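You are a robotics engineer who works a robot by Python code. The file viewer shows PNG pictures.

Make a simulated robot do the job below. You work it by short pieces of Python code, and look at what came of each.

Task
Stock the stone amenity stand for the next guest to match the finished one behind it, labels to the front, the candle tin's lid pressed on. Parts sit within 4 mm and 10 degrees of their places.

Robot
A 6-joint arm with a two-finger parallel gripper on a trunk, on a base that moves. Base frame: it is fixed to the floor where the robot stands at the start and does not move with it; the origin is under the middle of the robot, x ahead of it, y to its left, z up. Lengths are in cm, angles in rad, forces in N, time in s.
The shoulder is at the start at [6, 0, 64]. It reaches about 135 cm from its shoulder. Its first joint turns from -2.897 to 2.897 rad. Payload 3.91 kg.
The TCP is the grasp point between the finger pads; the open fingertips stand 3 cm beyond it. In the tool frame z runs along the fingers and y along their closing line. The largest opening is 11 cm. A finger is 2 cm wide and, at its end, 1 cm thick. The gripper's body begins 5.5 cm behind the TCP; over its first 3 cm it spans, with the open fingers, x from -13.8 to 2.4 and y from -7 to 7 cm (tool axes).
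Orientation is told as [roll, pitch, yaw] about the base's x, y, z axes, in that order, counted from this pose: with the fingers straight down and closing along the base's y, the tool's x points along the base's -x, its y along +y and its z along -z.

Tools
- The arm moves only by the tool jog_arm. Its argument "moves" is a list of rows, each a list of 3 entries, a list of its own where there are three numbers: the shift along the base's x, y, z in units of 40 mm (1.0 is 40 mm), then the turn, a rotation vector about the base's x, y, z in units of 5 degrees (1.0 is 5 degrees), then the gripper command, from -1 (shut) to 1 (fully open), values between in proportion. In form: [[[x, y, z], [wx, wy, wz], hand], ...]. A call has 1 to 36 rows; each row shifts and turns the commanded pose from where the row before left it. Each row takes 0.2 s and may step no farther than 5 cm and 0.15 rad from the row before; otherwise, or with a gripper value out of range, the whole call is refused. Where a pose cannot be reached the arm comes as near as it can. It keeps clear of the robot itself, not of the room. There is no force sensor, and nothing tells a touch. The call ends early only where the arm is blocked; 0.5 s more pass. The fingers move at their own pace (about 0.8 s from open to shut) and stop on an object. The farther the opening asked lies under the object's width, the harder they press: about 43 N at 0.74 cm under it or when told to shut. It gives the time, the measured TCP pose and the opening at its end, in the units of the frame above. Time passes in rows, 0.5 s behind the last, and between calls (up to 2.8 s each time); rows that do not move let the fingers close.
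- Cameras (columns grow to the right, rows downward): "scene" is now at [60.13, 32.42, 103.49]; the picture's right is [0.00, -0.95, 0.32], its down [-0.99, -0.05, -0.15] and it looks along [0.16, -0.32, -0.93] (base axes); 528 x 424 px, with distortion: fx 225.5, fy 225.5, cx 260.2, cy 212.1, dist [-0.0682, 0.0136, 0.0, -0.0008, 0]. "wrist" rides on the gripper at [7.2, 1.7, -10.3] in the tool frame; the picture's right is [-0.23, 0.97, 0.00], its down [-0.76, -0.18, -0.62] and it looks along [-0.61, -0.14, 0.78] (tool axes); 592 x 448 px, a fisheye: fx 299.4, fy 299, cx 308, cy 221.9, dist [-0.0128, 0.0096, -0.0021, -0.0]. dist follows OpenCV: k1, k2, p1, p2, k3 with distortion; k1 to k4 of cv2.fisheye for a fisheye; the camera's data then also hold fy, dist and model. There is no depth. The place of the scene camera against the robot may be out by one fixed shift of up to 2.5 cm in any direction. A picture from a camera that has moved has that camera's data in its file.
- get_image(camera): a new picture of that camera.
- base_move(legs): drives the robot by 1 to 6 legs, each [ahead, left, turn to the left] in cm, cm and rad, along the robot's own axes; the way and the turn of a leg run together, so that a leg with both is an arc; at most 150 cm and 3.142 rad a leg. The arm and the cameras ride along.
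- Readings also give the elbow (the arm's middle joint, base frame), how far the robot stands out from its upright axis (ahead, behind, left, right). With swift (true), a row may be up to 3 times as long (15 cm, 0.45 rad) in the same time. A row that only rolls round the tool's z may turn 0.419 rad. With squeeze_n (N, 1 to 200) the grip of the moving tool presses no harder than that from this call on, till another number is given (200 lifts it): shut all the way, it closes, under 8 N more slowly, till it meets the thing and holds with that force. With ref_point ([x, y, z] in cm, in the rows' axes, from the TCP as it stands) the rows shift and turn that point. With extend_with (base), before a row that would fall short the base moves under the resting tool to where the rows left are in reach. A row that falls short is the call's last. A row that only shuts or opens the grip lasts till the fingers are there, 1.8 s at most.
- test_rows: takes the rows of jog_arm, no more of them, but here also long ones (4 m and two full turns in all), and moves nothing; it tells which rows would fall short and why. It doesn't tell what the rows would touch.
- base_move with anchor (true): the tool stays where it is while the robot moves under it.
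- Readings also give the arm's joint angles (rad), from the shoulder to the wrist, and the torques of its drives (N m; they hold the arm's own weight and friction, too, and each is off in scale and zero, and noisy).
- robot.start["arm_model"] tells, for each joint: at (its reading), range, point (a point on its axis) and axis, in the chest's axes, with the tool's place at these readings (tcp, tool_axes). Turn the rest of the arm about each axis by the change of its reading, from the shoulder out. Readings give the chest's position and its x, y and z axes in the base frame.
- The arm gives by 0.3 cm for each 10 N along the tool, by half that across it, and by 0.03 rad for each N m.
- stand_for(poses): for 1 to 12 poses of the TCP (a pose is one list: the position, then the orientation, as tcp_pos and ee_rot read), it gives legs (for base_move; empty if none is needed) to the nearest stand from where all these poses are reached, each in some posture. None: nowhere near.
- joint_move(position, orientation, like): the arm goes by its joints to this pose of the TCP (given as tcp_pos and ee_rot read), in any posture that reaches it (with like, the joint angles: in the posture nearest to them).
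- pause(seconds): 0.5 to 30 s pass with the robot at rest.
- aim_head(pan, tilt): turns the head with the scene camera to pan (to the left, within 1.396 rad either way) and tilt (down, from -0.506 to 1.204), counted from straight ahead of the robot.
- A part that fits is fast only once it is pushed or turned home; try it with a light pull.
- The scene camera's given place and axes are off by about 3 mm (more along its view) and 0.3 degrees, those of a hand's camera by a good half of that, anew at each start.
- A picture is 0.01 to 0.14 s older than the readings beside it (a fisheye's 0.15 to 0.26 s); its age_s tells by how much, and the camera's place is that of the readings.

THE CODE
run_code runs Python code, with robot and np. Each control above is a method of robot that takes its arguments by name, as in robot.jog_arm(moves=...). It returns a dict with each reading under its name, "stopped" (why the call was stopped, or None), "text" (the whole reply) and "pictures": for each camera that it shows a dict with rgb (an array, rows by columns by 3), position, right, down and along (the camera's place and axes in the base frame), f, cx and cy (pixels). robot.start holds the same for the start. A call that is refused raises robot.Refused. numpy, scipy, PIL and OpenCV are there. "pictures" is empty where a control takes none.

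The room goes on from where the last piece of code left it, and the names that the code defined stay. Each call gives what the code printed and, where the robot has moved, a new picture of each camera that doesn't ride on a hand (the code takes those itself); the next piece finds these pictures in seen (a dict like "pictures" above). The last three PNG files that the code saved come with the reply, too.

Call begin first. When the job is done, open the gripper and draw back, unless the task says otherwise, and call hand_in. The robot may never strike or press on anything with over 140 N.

Request:
begin()

```text
The code runs in /workdir/runs/start0.
clock: 0.0
tcp_pos: [47.27, 35.93, 100.88]
ee_rot: [-0.001, -0.002, 0.0]
grip_width: 11.0
joint angles: [-0.717, -0.084, 0.0, 1.775, 0.0, 1.45, 0.717]
joint torques: [0.52, -22.47, 0.22, -21.97, 0.12, -0.36, -0.04]
elbow: [5.74, -0.52, 123.52]
robot x, y, heading: [0.21, -0.15, 0.004]
stands out: [61.3, 30.5, 43.0, 30.5]
chest position: [6.14, 0.13, 64.03]
chest axes: [[1.0, 0.0, -0.0022], [0.0, 1.0, -0.0011], [0.0022, 0.0011, 1.0]]
head pan, tilt: [-0.328, -0.162]
at 0 s; pictures: scene
```

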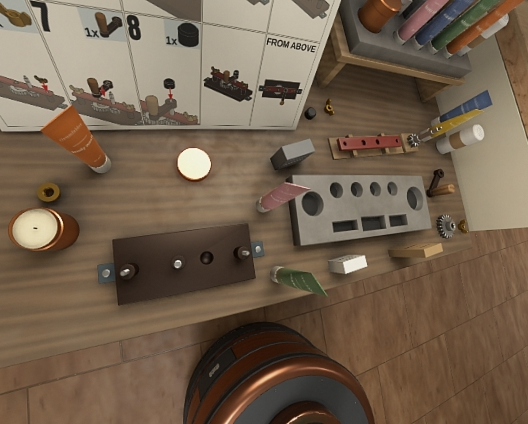

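```python
import cv2, json
from PIL import Image
s=robot.start
for k,v in s.items():
    if k=='pictures':
        for c,p in v.items():
            print(c,{a:(b if a!='rgb' else b.shape) for a,b in p.items()})
    else: print(k,v)
print([a for a in dir(robot) if not a.startswith('_')])
r=robot.get_image(camera='wrist')
print(r['text'])
p=r['pictures']['wrist']
print({a:(b if a!='rgb' else b.shape) for a,b in p.items()})
Image.fromarray(p['rgb']).resize((1184,896),Image.LANCZOS).save('w.png')
Image.fromarray(s['pictures']['scene']['rgb']).resize((1584,1272),Image.LANCZOS).save('s.png')
```

```text
stopped None
text clock: 0.0
tcp_pos: [47.27, 35.93, 100.88]
ee_rot: [-0.001, -0.002, 0.0]
grip_width: 11.0
joint angles: [-0.717, -0.084, 0.0, 1.775, 0.0, 1.45, 0.717]
joint torques: [0.52, -22.47, 0.22, -21.97, 0.12, -0.36, -0.04]
elbow: [5.74, -0.52, 123.52]
robot x, y, heading: [0.21, -0.15, 0.004]
stands out: [61.3, 30.5, 43.0, 30.5]
chest position: [6.14, 0.13, 64.03]
chest axes: [[1.0, 0.0, -0.0022], [0.0, 1.0, -0.0011], [0.0022, 0.0011, 1.0]]
head pan, tilt: [-0.328, -0.162]
clock 0.0
tcp_pos [47.27, 35.93, 100.88]
ee_rot [-0.001, -0.002, 0.0]
grip_width 11.0
joint angles [-0.717, -0.084, 0.0, 1.775, 0.0, 1.45, 0.717]
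joint torques [0.52, -22.47, 0.22, -21.97, 0.12, -0.36, -0.04]
elbow [5.74, -0.52, 123.52]
robot x, y, heading [0.21, -0.15, 0.004]
stands out [61.3, 30.5, 43.0, 30.5]
chest position [6.14, 0.13, 64.03]
chest axes [[1.0, 0.0, -0.0022], [0.0, 1.0, -0.0011], [0.0022, 0.0011, 1.0]]
head pan, tilt [-0.328, -0.162]
scene {'position': array([ 60.13,  32.42, 103.49]), 'right': array([ 3.000e-04, -9.463e-01,  3.232e-01]), 'down': array([-0.9869, -0.0525, -0.1525]), 'along': array([ 0.1613, -0.3189, -0.934 ]), 'f': 225.5, 'cx': 260.2, 'cy': 212.1, 'fy': 225.5, 'dist': array([-0.0682,  0.0136,  0.    , -0.0008,  0.    ]), 'model': 'radial', 'age_s': 0.041, 'rgb': (424, 528, 3)}
wrist {'position': array([ 40.05,  37.68, 111.29]), 'right': array([2.278e-01, 9.737e-01, 8.000e-04]), 'down': array([ 0.7625, -0.179 ,  0.6217]), 'along': array([ 0.6055, -0.141 , -0.7832]), 'f': 299.4, 'cx': 308.0, 'cy': 221.9, 'fy': 299.0, 'dist': array([-0.0128,  0.0096, -0.0021, -0.    ]), 'model': 'fisheye', 'age_s': 0.193, 'rgb': (448, 592, 3)}
arm_model {'at': [-0.71768, -0.08465, 0.0, 1.77448, -0.00017, 1.45002, 0.7175], 'range': [[-2.86234, 2.86234], [-1.46608, 2.05949], [0.0, 0.0], [0.03491, 2.56563], [-2.86234, 2.86234], [-2.00713, 2.00713], [-3.00197, 3.00197]], 'point': [[-0.11, -0.05, -14.93], [-0.14, -0.07, 0.07], [-1.31, -1.08, 17.78], [-0.58, -0.4, 59.52], [12.93, 11.39, 62.08], [40.78, 35.69, 57.74], [40.8, 35.7, 50.74]], 'axis': [[0.0022, 0.0011, -1.0], [-0.6576, 0.7534, -0.0006], [0.0, 0.0, 0.0], [-0.6576, 0.7534, -0.0006], [0.7483, 0.6531, -0.1164], [-0.6576, 0.7534, -0.0009], [0.0036, 0.002, -1.0]], 'slides': [False, False, False, False, False, False, False], 'tcp': [40.85, 35.73, 37.24], 'tool_axes': [[-1.0, -0.0001, -0.0036], [-0.0001, 1.0, 0.002], [0.0036, 0.002, -1.0]]}
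['Refused', 'start']
taken
{'position': array([ 40.05,  37.68, 111.29]), 'right': array([2.278e-01, 9.737e-01, 8.000e-04]), 'down': array([ 0.7625, -0.179 ,  0.6217]), 'along': array([ 0.6055, -0.141 , -0.7832]), 'f': 299.4, 'cx': 308.0, 'cy': 221.9, 'fy': 299.0, 'dist': array([-0.0128,  0.0096, -0.0021, -0.    ]), 'model': 'fisheye', 'age_s': 0.193, 'rgb': (448, 592, 3)}
at 0 s; pictures: w.png, s.png
```

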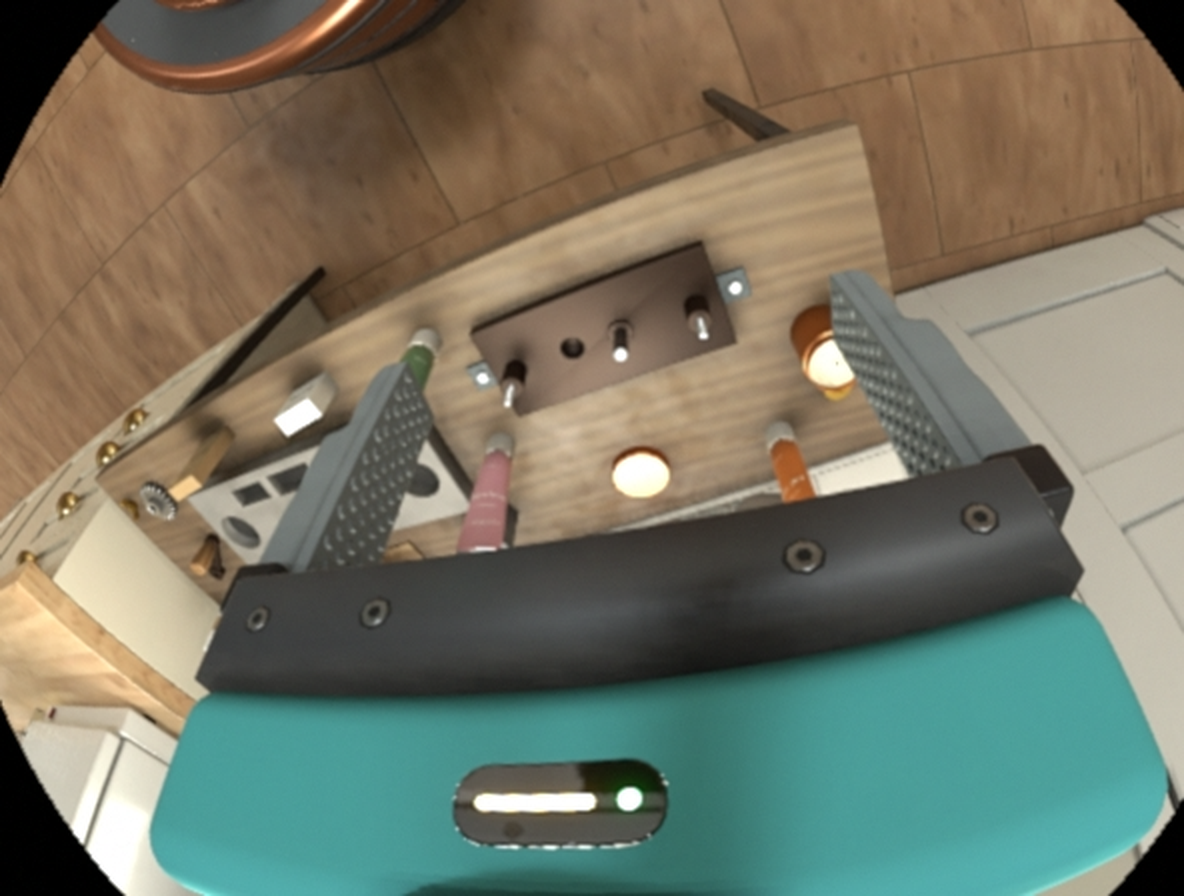

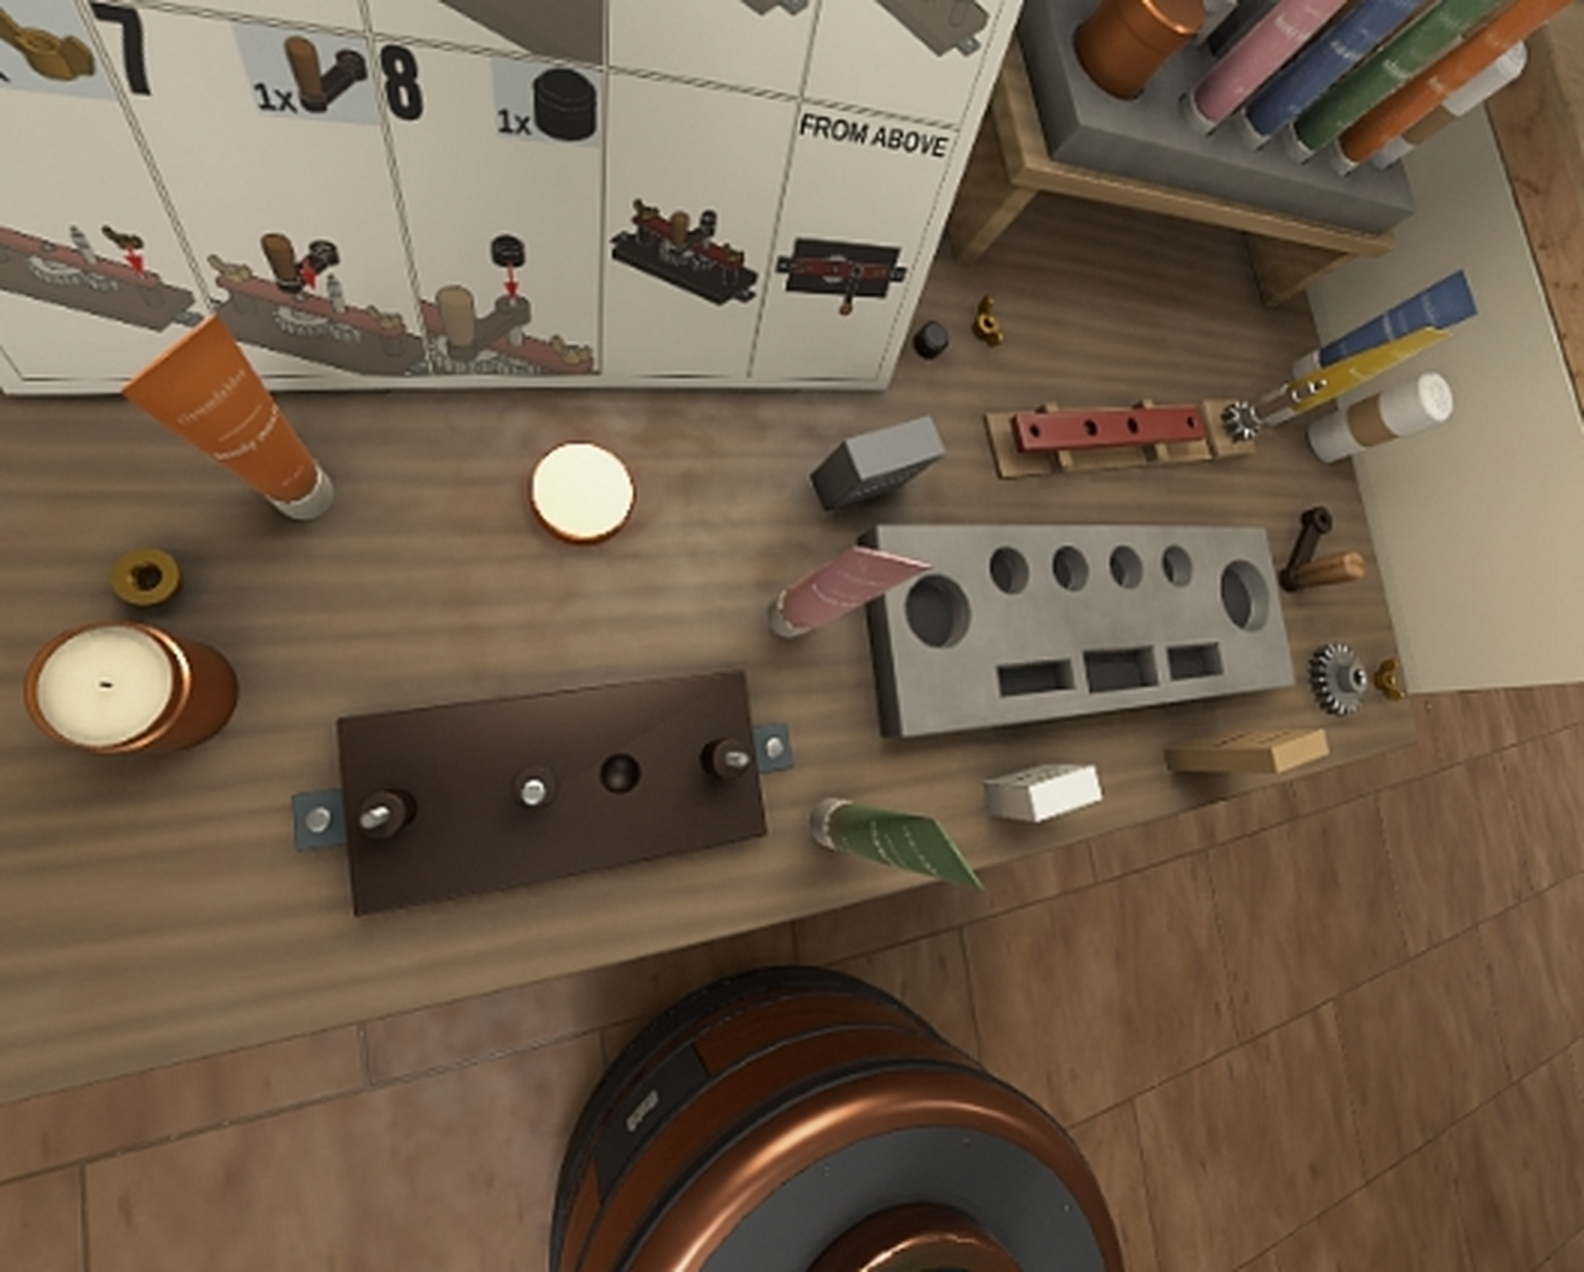

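```python
from scipy.spatial.transform import Rotation as Rot
def camR(p): return np.stack([p['right'],p['down'],p['along']],1)
def proj(p,X):
    X=np.atleast_2d(np.array(X,float)); c=(X-p['position'])@camR(p)
    d=p['dist']
    if p['model']=='fisheye':
        r=np.hypot(c[:,0],c[:,1]); th=np.arctan2(r,c[:,2])
        td=th*(1+d[0]*th**2+d[1]*th**4+d[2]*th**6+d[3]*th**8)
        s=td/np.maximum(r,1e-9); x=c[:,0]*s; y=c[:,1]*s
    else:
        a=c[:,0]/c[:,2]; b=c[:,1]/c[:,2]; r2=a*a+b*b
        k=1+d[0]*r2+d[1]*r2**2+d[4]*r2**3
        x=a*k+2*d[2]*a*b+d[3]*(r2+2*a*a); y=b*k+d[2]*(r2+2*b*b)+2*d[3]*a*b
    return np.stack([p['f']*x+p['cx'],p['fy']*y+p['cy']],1)
def ray(p,uv):
    uv=np.atleast_2d(np.array(uv,float)); x=(uv[:,0]-p['cx'])/p['f']; y=(uv[:,1]-p['cy'])/p['fy']; d=p['dist']
    if p['model']=='fisheye':
        td=np.hypot(x,y); th=td.copy()
        for i in range(20): th=td/(1+d[0]*th**2+d[1]*th**4+d[2]*th**6+d[3]*th**8)
        s=np.sin(th)/np.maximum(td,1e-9); c=np.stack([x*s,y*s,np.cos(th)],1)
    else:
        a=x.copy();b=y.copy()
        for i in range(30):
            r2=a*a+b*b;k=1+d[0]*r2+d[1]*r2**2+d[4]*r2**3
            a=(x-2*d[2]*a*b-d[3]*(r2+2*a*a))/k; b=(y-d[2]*(r2+2*b*b)-2*d[3]*a*b)/k
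        c=np.stack([a,b,np.ones_like(a)],1); c/=np.linalg.norm(c,axis=1,keepdims=True)
    return c@camR(p).T
def onz(p,uv,z):
    d=ray(p,uv); t=(z-p['position'][2])/d[:,2]; return p['position']+d*t[:,None]
def tri(obs):
    A=np.zeros((3,3));b=np.zeros(3)
    for p,uv in obs:
        d=ray(p,uv)[0];M=np.eye(3)-np.outer(d,d);A+=M;b+=M@p['position']
    X=np.linalg.solve(A,b)
    return X,[np.round(proj(p,X)[0]-np.array(uv),1) for p,uv in obs]
def save(p,name,k=3):
    im=p['rgb'] if isinstance(p,dict) else p
    Image.fromarray(im).resize((int(im.shape[1]*k),int(im.shape[0]*k)),Image.LANCZOS).save(name)
np.set_printoptions(precision=2,suppress=True)
P={}
P['s0']=robot.start['pictures']['scene'];P['w0']=p
for a,b in [((59*1.0,0),0)]: pass
w0=P['w0'];s0=P['s0']
for n,a,b in [('boltL',(317/3,819/3),(735/2,288/2)),('boltR',(773/3,748/3),(483/2,379/2)),('pin',(532/3,793/3),(620/2,353/2)),('lid',(582/3,491/3),(641/2,474/2))]:
    print(n,tri([(s0,np.array(a)-.33),(w0,np.array(b)-.25)]))
r=robot.aim_head(pan=-0.6,tilt=-0.5)
print(r['text'])
P['s1']=r['pictures']['scene'] if r['pictures'] else robot.get_image(camera='scene')['pictures']['scene']
print({a:b for a,b in P['s1'].items() if a!='rgb'})
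save(P['s1'],'s.png')
```

```text
boltL (array([57.46, 41.39, 73.59]), [array([-5.5, -1.3]), array([-4.1, -0.7])])
boltR (array([60.11, 23.01, 74.79]), [array([0., 0.]), array([0.1, 0. ])])
pin (array([58.59, 33.26, 77.88]), [array([-3.2, -0.7]), array([-2.6,  0. ])])
lid (array([70.66, 32.1 , 75.87]), [array([-3.3, -1.2]), array([-2.6, -0.1])])
clock: 1.2
tcp_pos: [47.27, 35.93, 100.85]
ee_rot: [-0.003, 0.0, 0.0]
grip_width: 11.0
joint angles: [-0.717, -0.084, 0.0, 1.775, 0.0, 1.45, 0.717]
joint torques: [0.51, -22.97, 0.13, -22.28, 0.19, -0.39, -0.05]
elbow: [5.45, -0.25, 123.58]
robot x, y, heading: [0.21, -0.15, 0.004]
stands out: [63.6, 30.5, 43.0, 30.5]
chest position: [6.14, 0.13, 64.03]
chest axes: [[1.0, 0.0, -0.0022], [0.0, 1.0, -0.0011], [0.0022, 0.0011, 1.0]]
head pan, tilt: [-0.599, -0.499]
{'position': array([ 63.51,  30.95, 106.44]), 'right': array([ 0.  , -0.83,  0.56]), 'down': array([-0.88, -0.27, -0.39]), 'along': array([ 0.48, -0.5 , -0.73]), 'f': 225.5, 'cx': 260.2, 'cy': 212.1, 'fy': 225.5, 'dist': array([-0.07,  0.01,  0.  , -0.  ,  0.  ]), 'model': 'radial', 'age_s': 0.022}
at 1 s; pictures: scene, s.png
```

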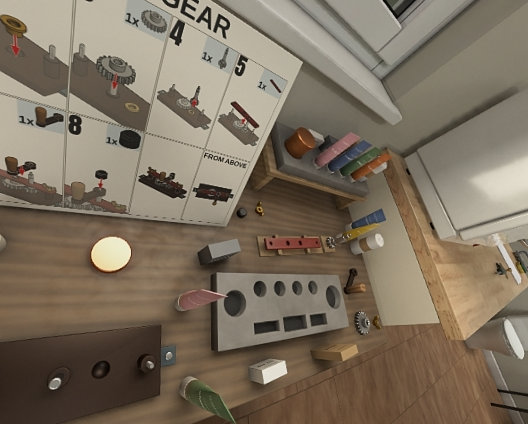

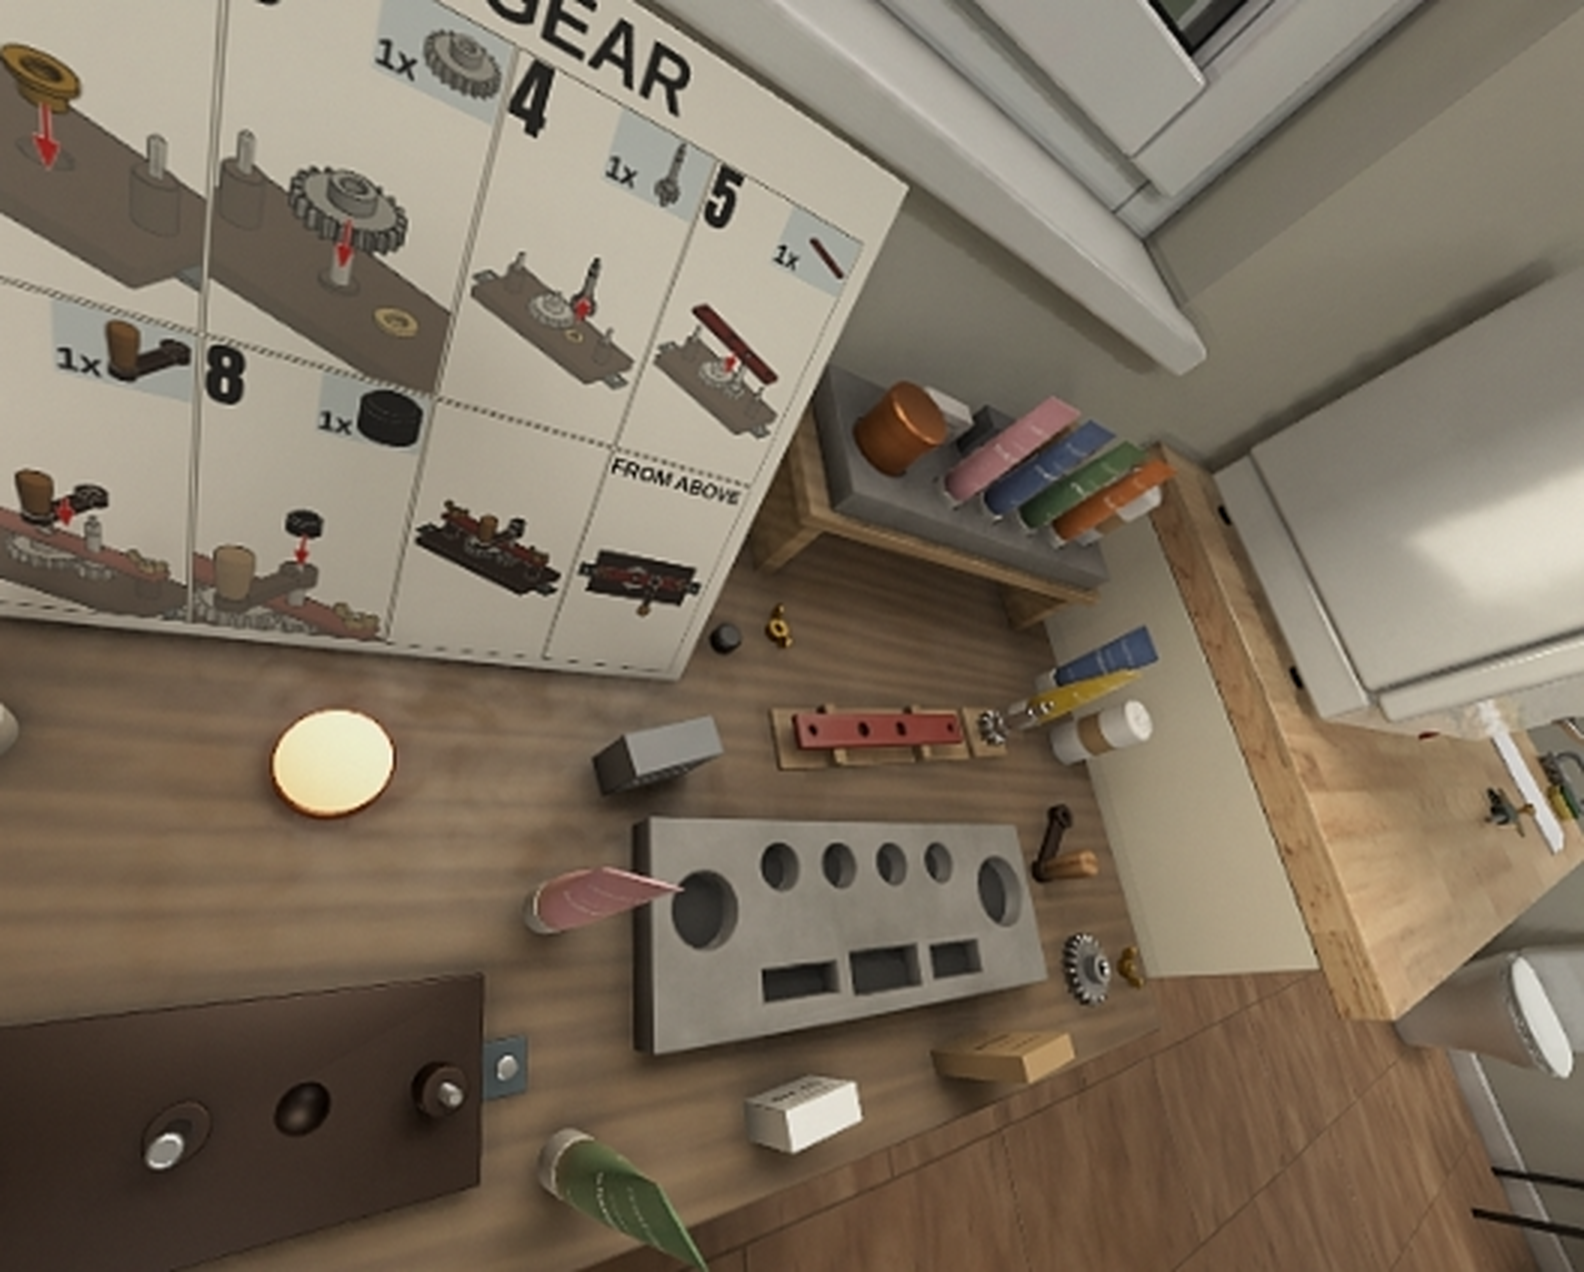

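```python
R0=np.diag([-1.,1,-1])
def e2R(e): return Rot.from_euler('xyz',e).as_matrix()@R0
def R2e(R): return Rot.from_matrix(R@R0.T).as_euler('xyz')
ST={'r':r,'g':1.0}
def upd(r):
    ST['r']=r
    if r.get('stopped'): print('STOPPED:',r['stopped'])
    return r
def pos(): return np.array(ST['r']['tcp_pos'],float)
def rot(): return e2R(ST['r']['ee_rot'])
def show():
    r=ST['r']; print('t',r['clock'],'tcp',r['tcp_pos'],'rot',r['ee_rot'],'w',r['grip_width'],'q',r['joint angles'],'elbow',r['elbow'])
def mkrows(dp,rv,g,step=3.0,astep=0.12,nmin=1):
    n=max(nmin,int(np.ceil(np.linalg.norm(dp)/step)),int(np.ceil(np.linalg.norm(rv)/astep)))
    return [[list(map(float,np.array(dp)/n/4)),list(map(float,np.degrees(rv)/n/5)),float(g)] for i in range(n)]
def jog(rows,**kw):
    for i in range(0,len(rows),36):
        r=upd(robot.jog_arm(moves=rows[i:i+36],**kw))
        if r.get('stopped'): break
    return r
def goto(p=None,R=None,step=3.0,astep=0.12,**kw):
    dp=np.zeros(3) if p is None else np.array(p,float)-pos()
    rv=np.zeros(3) if R is None else Rot.from_matrix(R@rot().T).as_rotvec()
    return jog(mkrows(dp,rv,ST['g'],step,astep),**kw)
def rel(dp,step=3.0,**kw): return jog(mkrows(np.array(dp,float),np.zeros(3),ST['g'],step),**kw)
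def snap(cam,name=None):
    p=robot.get_image(camera=cam)['pictures'][cam]
    p['tcp']=pos();p['R']=rot()
    if name:P[name]=p
    return p
r=rel([-3,0,6]); print(r['text'])
print({c:{a:b for a,b in p.items() if a!='rgb'} for c,p in r['pictures'].items()})
```

```text
clock: 2.9
tcp_pos: [43.98, 35.81, 107.09]
ee_rot: [-0.003, 0.0, 0.0]
grip_width: 11.0
joint angles: [-0.757, -0.122, 0.0, 1.698, 0.0, 1.566, 0.757]
joint torques: [0.88, -19.93, 0.09, -21.58, 0.14, -0.29, -0.01]
elbow: [4.07, -2.01, 123.48]
joints allow a turn about the tool's z of: [2.094, -3.665]
robot x, y, heading: [0.21, -0.15, 0.004]
stands out: [60.4, 30.5, 42.9, 30.5]
chest position: [6.13, 0.12, 64.04]
chest axes: [[1.0, 0.0, -0.002], [0.0, 1.0, -0.001], [0.002, 0.001, 1.0]]
head pan, tilt: [-0.599, -0.499]
{}
at 3 s; pictures: scene
```

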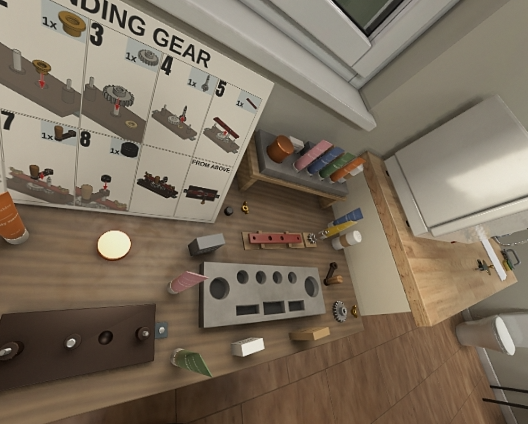

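```python
p=snap('scene','s2'); print(p['position'], rot().T@(p['position']-pos()), rot().T@camR(p))
print(seen['scene']['position'])
r=upd(robot.aim_head(pan=0,tilt=-0.5)); print(r['text'])
p=snap('scene','s3'); print(p['position'], rot().T@(p['position']-pos()), rot().T@camR(p))
r=goto([42,5,110]); show()
p=snap('scene','s4'); save(p,'s.png')
p=snap('wrist','w4'); save(p,'w.png',2)
```

```text
[ 60.29  30.84 112.69] [-16.31  -4.99  -5.59] [[-0.    0.88 -0.48]
 [-0.83 -0.27 -0.49]
 [-0.56  0.39  0.73]]
[ 60.29  30.84 112.69]
clock: 4.3
tcp_pos: [44.0, 35.82, 107.14]
ee_rot: [-0.003, 0.0, 0.0]
grip_width: 11.0
joint angles: [-0.757, -0.122, 0.0, 1.698, 0.0, 1.567, 0.756]
joint torques: [0.36, -20.16, -0.19, -21.61, 0.19, -0.45, 0.01]
elbow: [4.07, -2.01, 123.48]
robot x, y, heading: [0.21, -0.15, 0.004]
stands out: [60.4, 30.5, 42.9, 30.5]
chest position: [6.13, 0.13, 64.04]
chest axes: [[1.0, 0.0, -0.002], [0.0, 1.0, -0.001], [0.002, 0.001, 1.0]]
head pan, tilt: [0.0, -0.499]
[ 60.3   35.86 111.19] [-16.3    0.03  -4.05] [[-0.    0.88 -0.48]
 [-1.    0.    0.  ]
 [ 0.    0.48  0.88]]
t 7.7 tcp [42.21, 5.05, 109.85] rot [-0.001, 0.0, 0.0] w 11.0 q [-0.138, -0.379, 0.0, 1.859, 0.0, 1.663, 0.136] elbow [-11.65, -2.3, 120.8]
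at 8 s; pictures: scene, s.png, w.png
```

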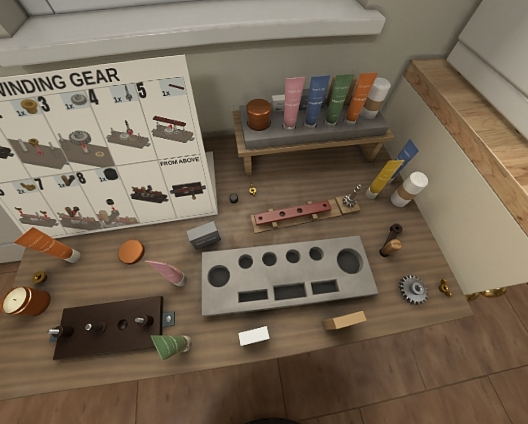

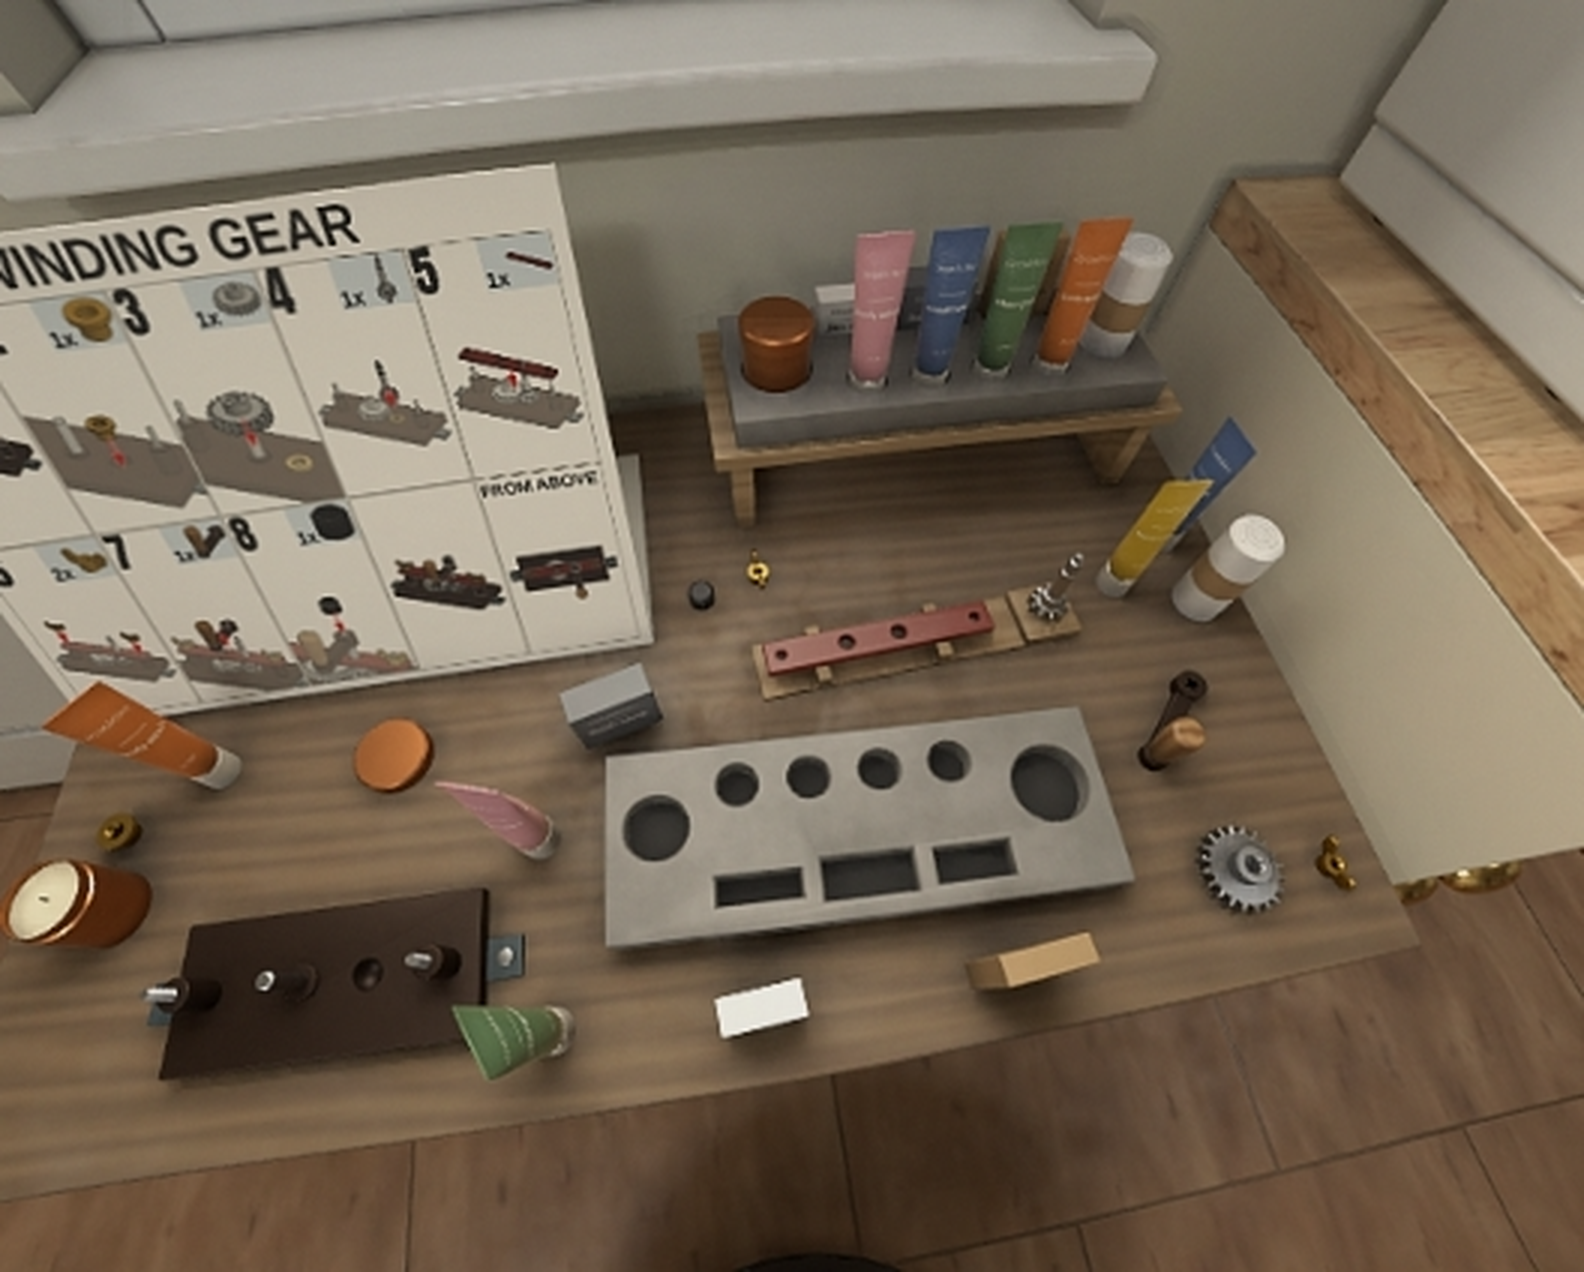

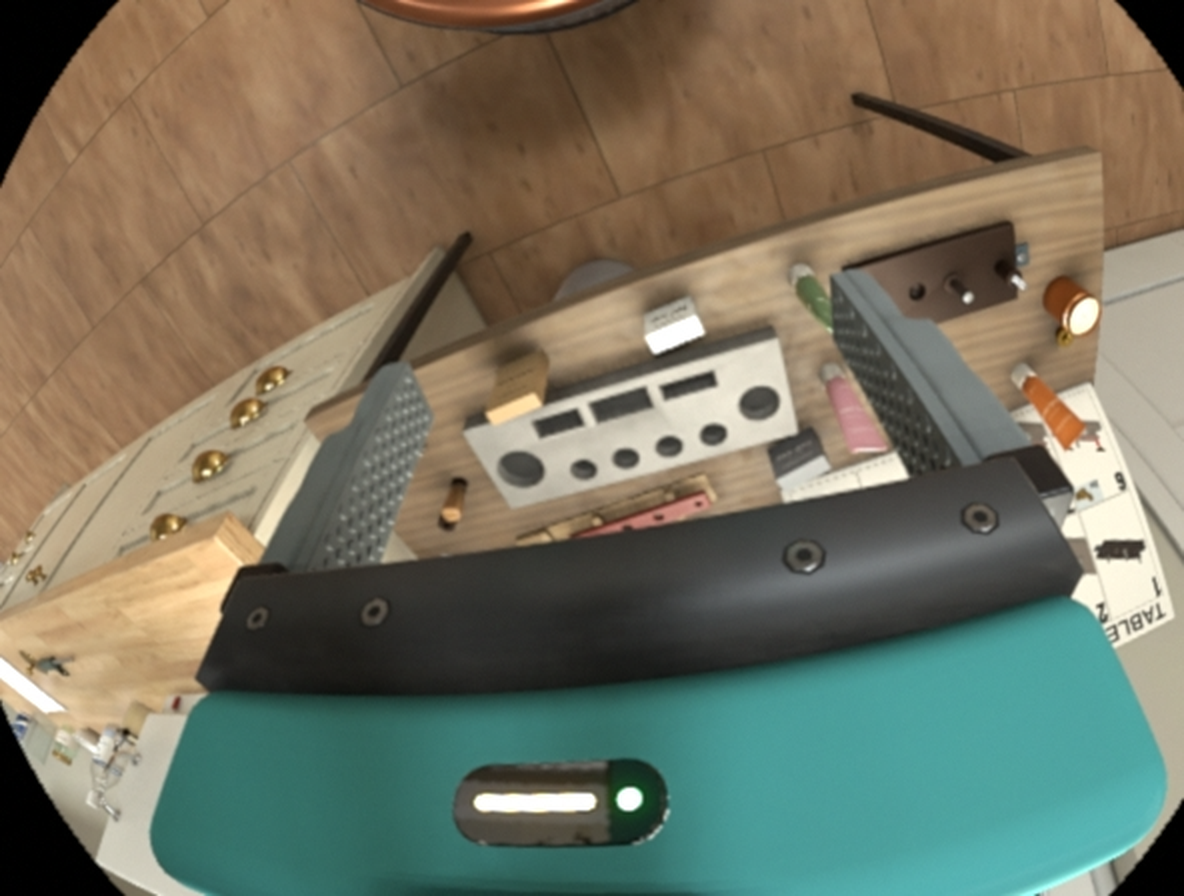

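```python
ims=[]
for t in [0.0,0.35]:
    r=upd(robot.aim_head(pan=0,tilt=t)); print(r['stands out'],r['head pan, tilt'])
    p=snap('scene','s5_%g'%t); print(rot().T@(p['position']-pos()))
    ims.append(p['rgb'])
save(np.hstack(ims),'s.png',1.8)
p=snap('wrist','w5'); save(p,'w.png',2)
```

```text
[54.9, 30.5, 30.5, 30.5] [0.0, -0.002]
[-11.02  -0.07  -1.42]
[53.8, 30.5, 30.5, 30.5] [0.0, 0.351]
[-6.88 -0.07 -1.27]
at 10 s; pictures: scene, s.png, w.png
```

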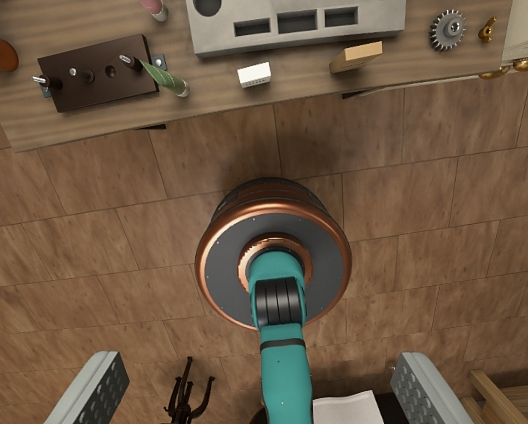

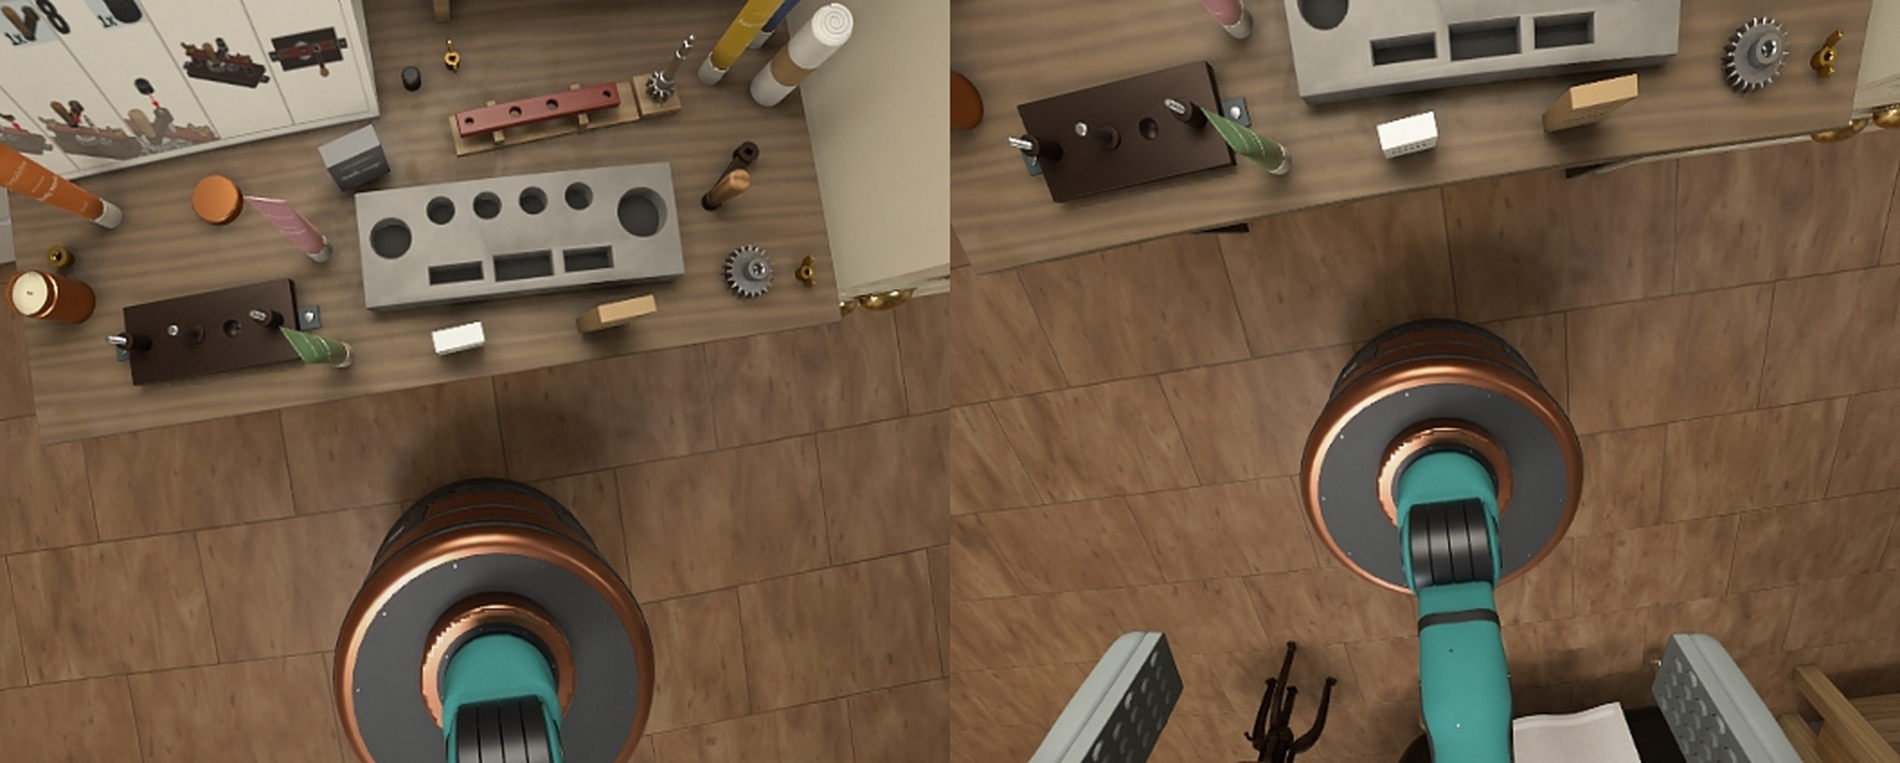

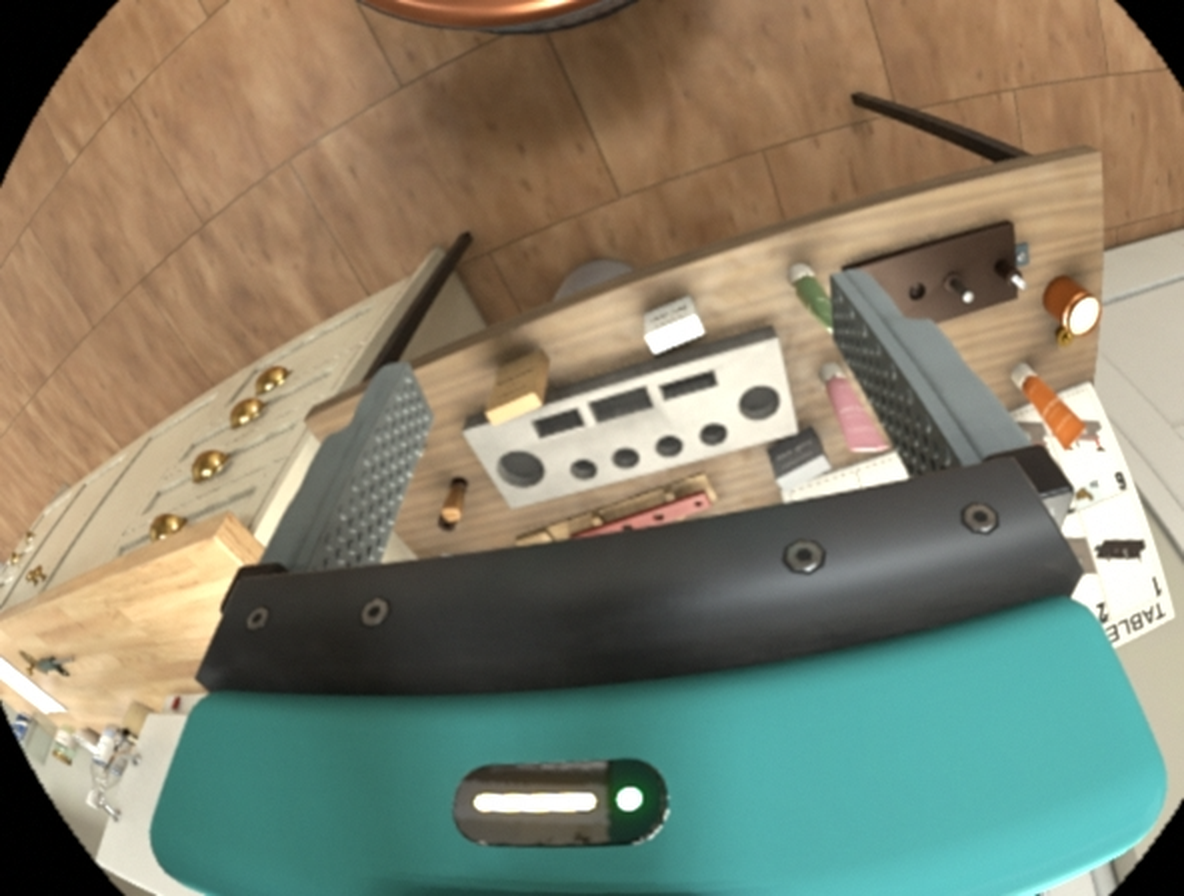

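```python
s4=P['s4'];s5=P['s5_0'];w4=P['w4']
def S3(a): return np.array(a)/3-.33
def W2(a): return np.array(a)/2-.25
cs={'FL':((606,945),(882,735),(778,335),(472/1,0)),}
print('scene',[tri([(s4,S3(a)),(s0,S3(b))]) for a,b in [((606,945),(900,736)),((606,757),(876,526)),((1079,708),(1266,528)),((1133,881),(1294,682))]])
r=upd(robot.aim_head(pan=0,tilt=0.0))
ims=[];wims=[]
views=[([50,2,101],0),([58,8,101],-0.8),([60,10,101],-1.57),([60,-8,104],1.57),([54,-4,101],0.8)]
for i,(pp,yaw) in enumerate(views):
    goto(pp,e2R([0,0,yaw])); show()
    ims.append(snap('scene','c%d'%i)['rgb']); wims.append(snap('wrist','cw%d'%i)['rgb'])
def grid(ims,nc=3):
    ims=list(ims)
    while len(ims)%nc: ims.append(np.zeros_like(ims[0]))
    return np.vstack([np.hstack(ims[i:i+nc]) for i in range(0,len(ims),nc)])
save(grid(ims),'s.png',1.2);save(grid(wims),'w.png',1.1)
```

```text
scene [(array([60.91, 15.05, 71.82]), [array([-0.1,  1.1]), array([ 0. , -1.2])]), (array([72.14, 16.26, 72.01]), [array([0. , 0.9]), array([ 0. , -1.1])]), (array([ 75.51, -15.01,  72.26]), [array([0. , 0.4]), array([ 0.1, -0.4])]), (array([ 64.4 , -16.17,  72.13]), [array([-0. ,  0.1]), array([-0., -0.])])]
t 13.1 tcp [49.76, 2.05, 101.15] rot [-0.001, 0.0, 0.0] w 11.0 q [-0.045, -0.267, 0.0, 1.934, 0.0, 1.475, 0.045] elbow [-5.18, -0.22, 122.3]
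t 15.0 tcp [58.27, 8.06, 100.97] rot [0.001, 0.004, -0.801] w 11.0 q [-0.152, -0.117, 0.0, 1.806, 0.003, 1.45, 0.951] elbow [3.7, -0.46, 123.34]
t 16.9 tcp [59.98, 10.06, 100.85] rot [0.0, -0.004, -1.569] w 11.0 q [-0.185, -0.082, 0.0, 1.773, -0.005, 1.45, 1.754] elbow [5.91, -0.25, 123.48]
t 22.8 tcp [59.79, -8.4, 104.15] rot [0.003, -0.002, 1.569] w 11.0 q [0.154, -0.087, 0.0, 1.717, 0.003, 1.513, -1.723] elbow [5.34, 0.06, 123.34]
t 24.7 tcp [54.23, -3.76, 100.95] rot [-0.003, 0.002, 0.802] w 11.0 q [0.077, -0.192, 0.0, 1.874, -0.002, 1.459, -0.88] elbow [-0.81, 0.26, 122.88]
at 25 s; pictures: scene, s.png, w.png
```

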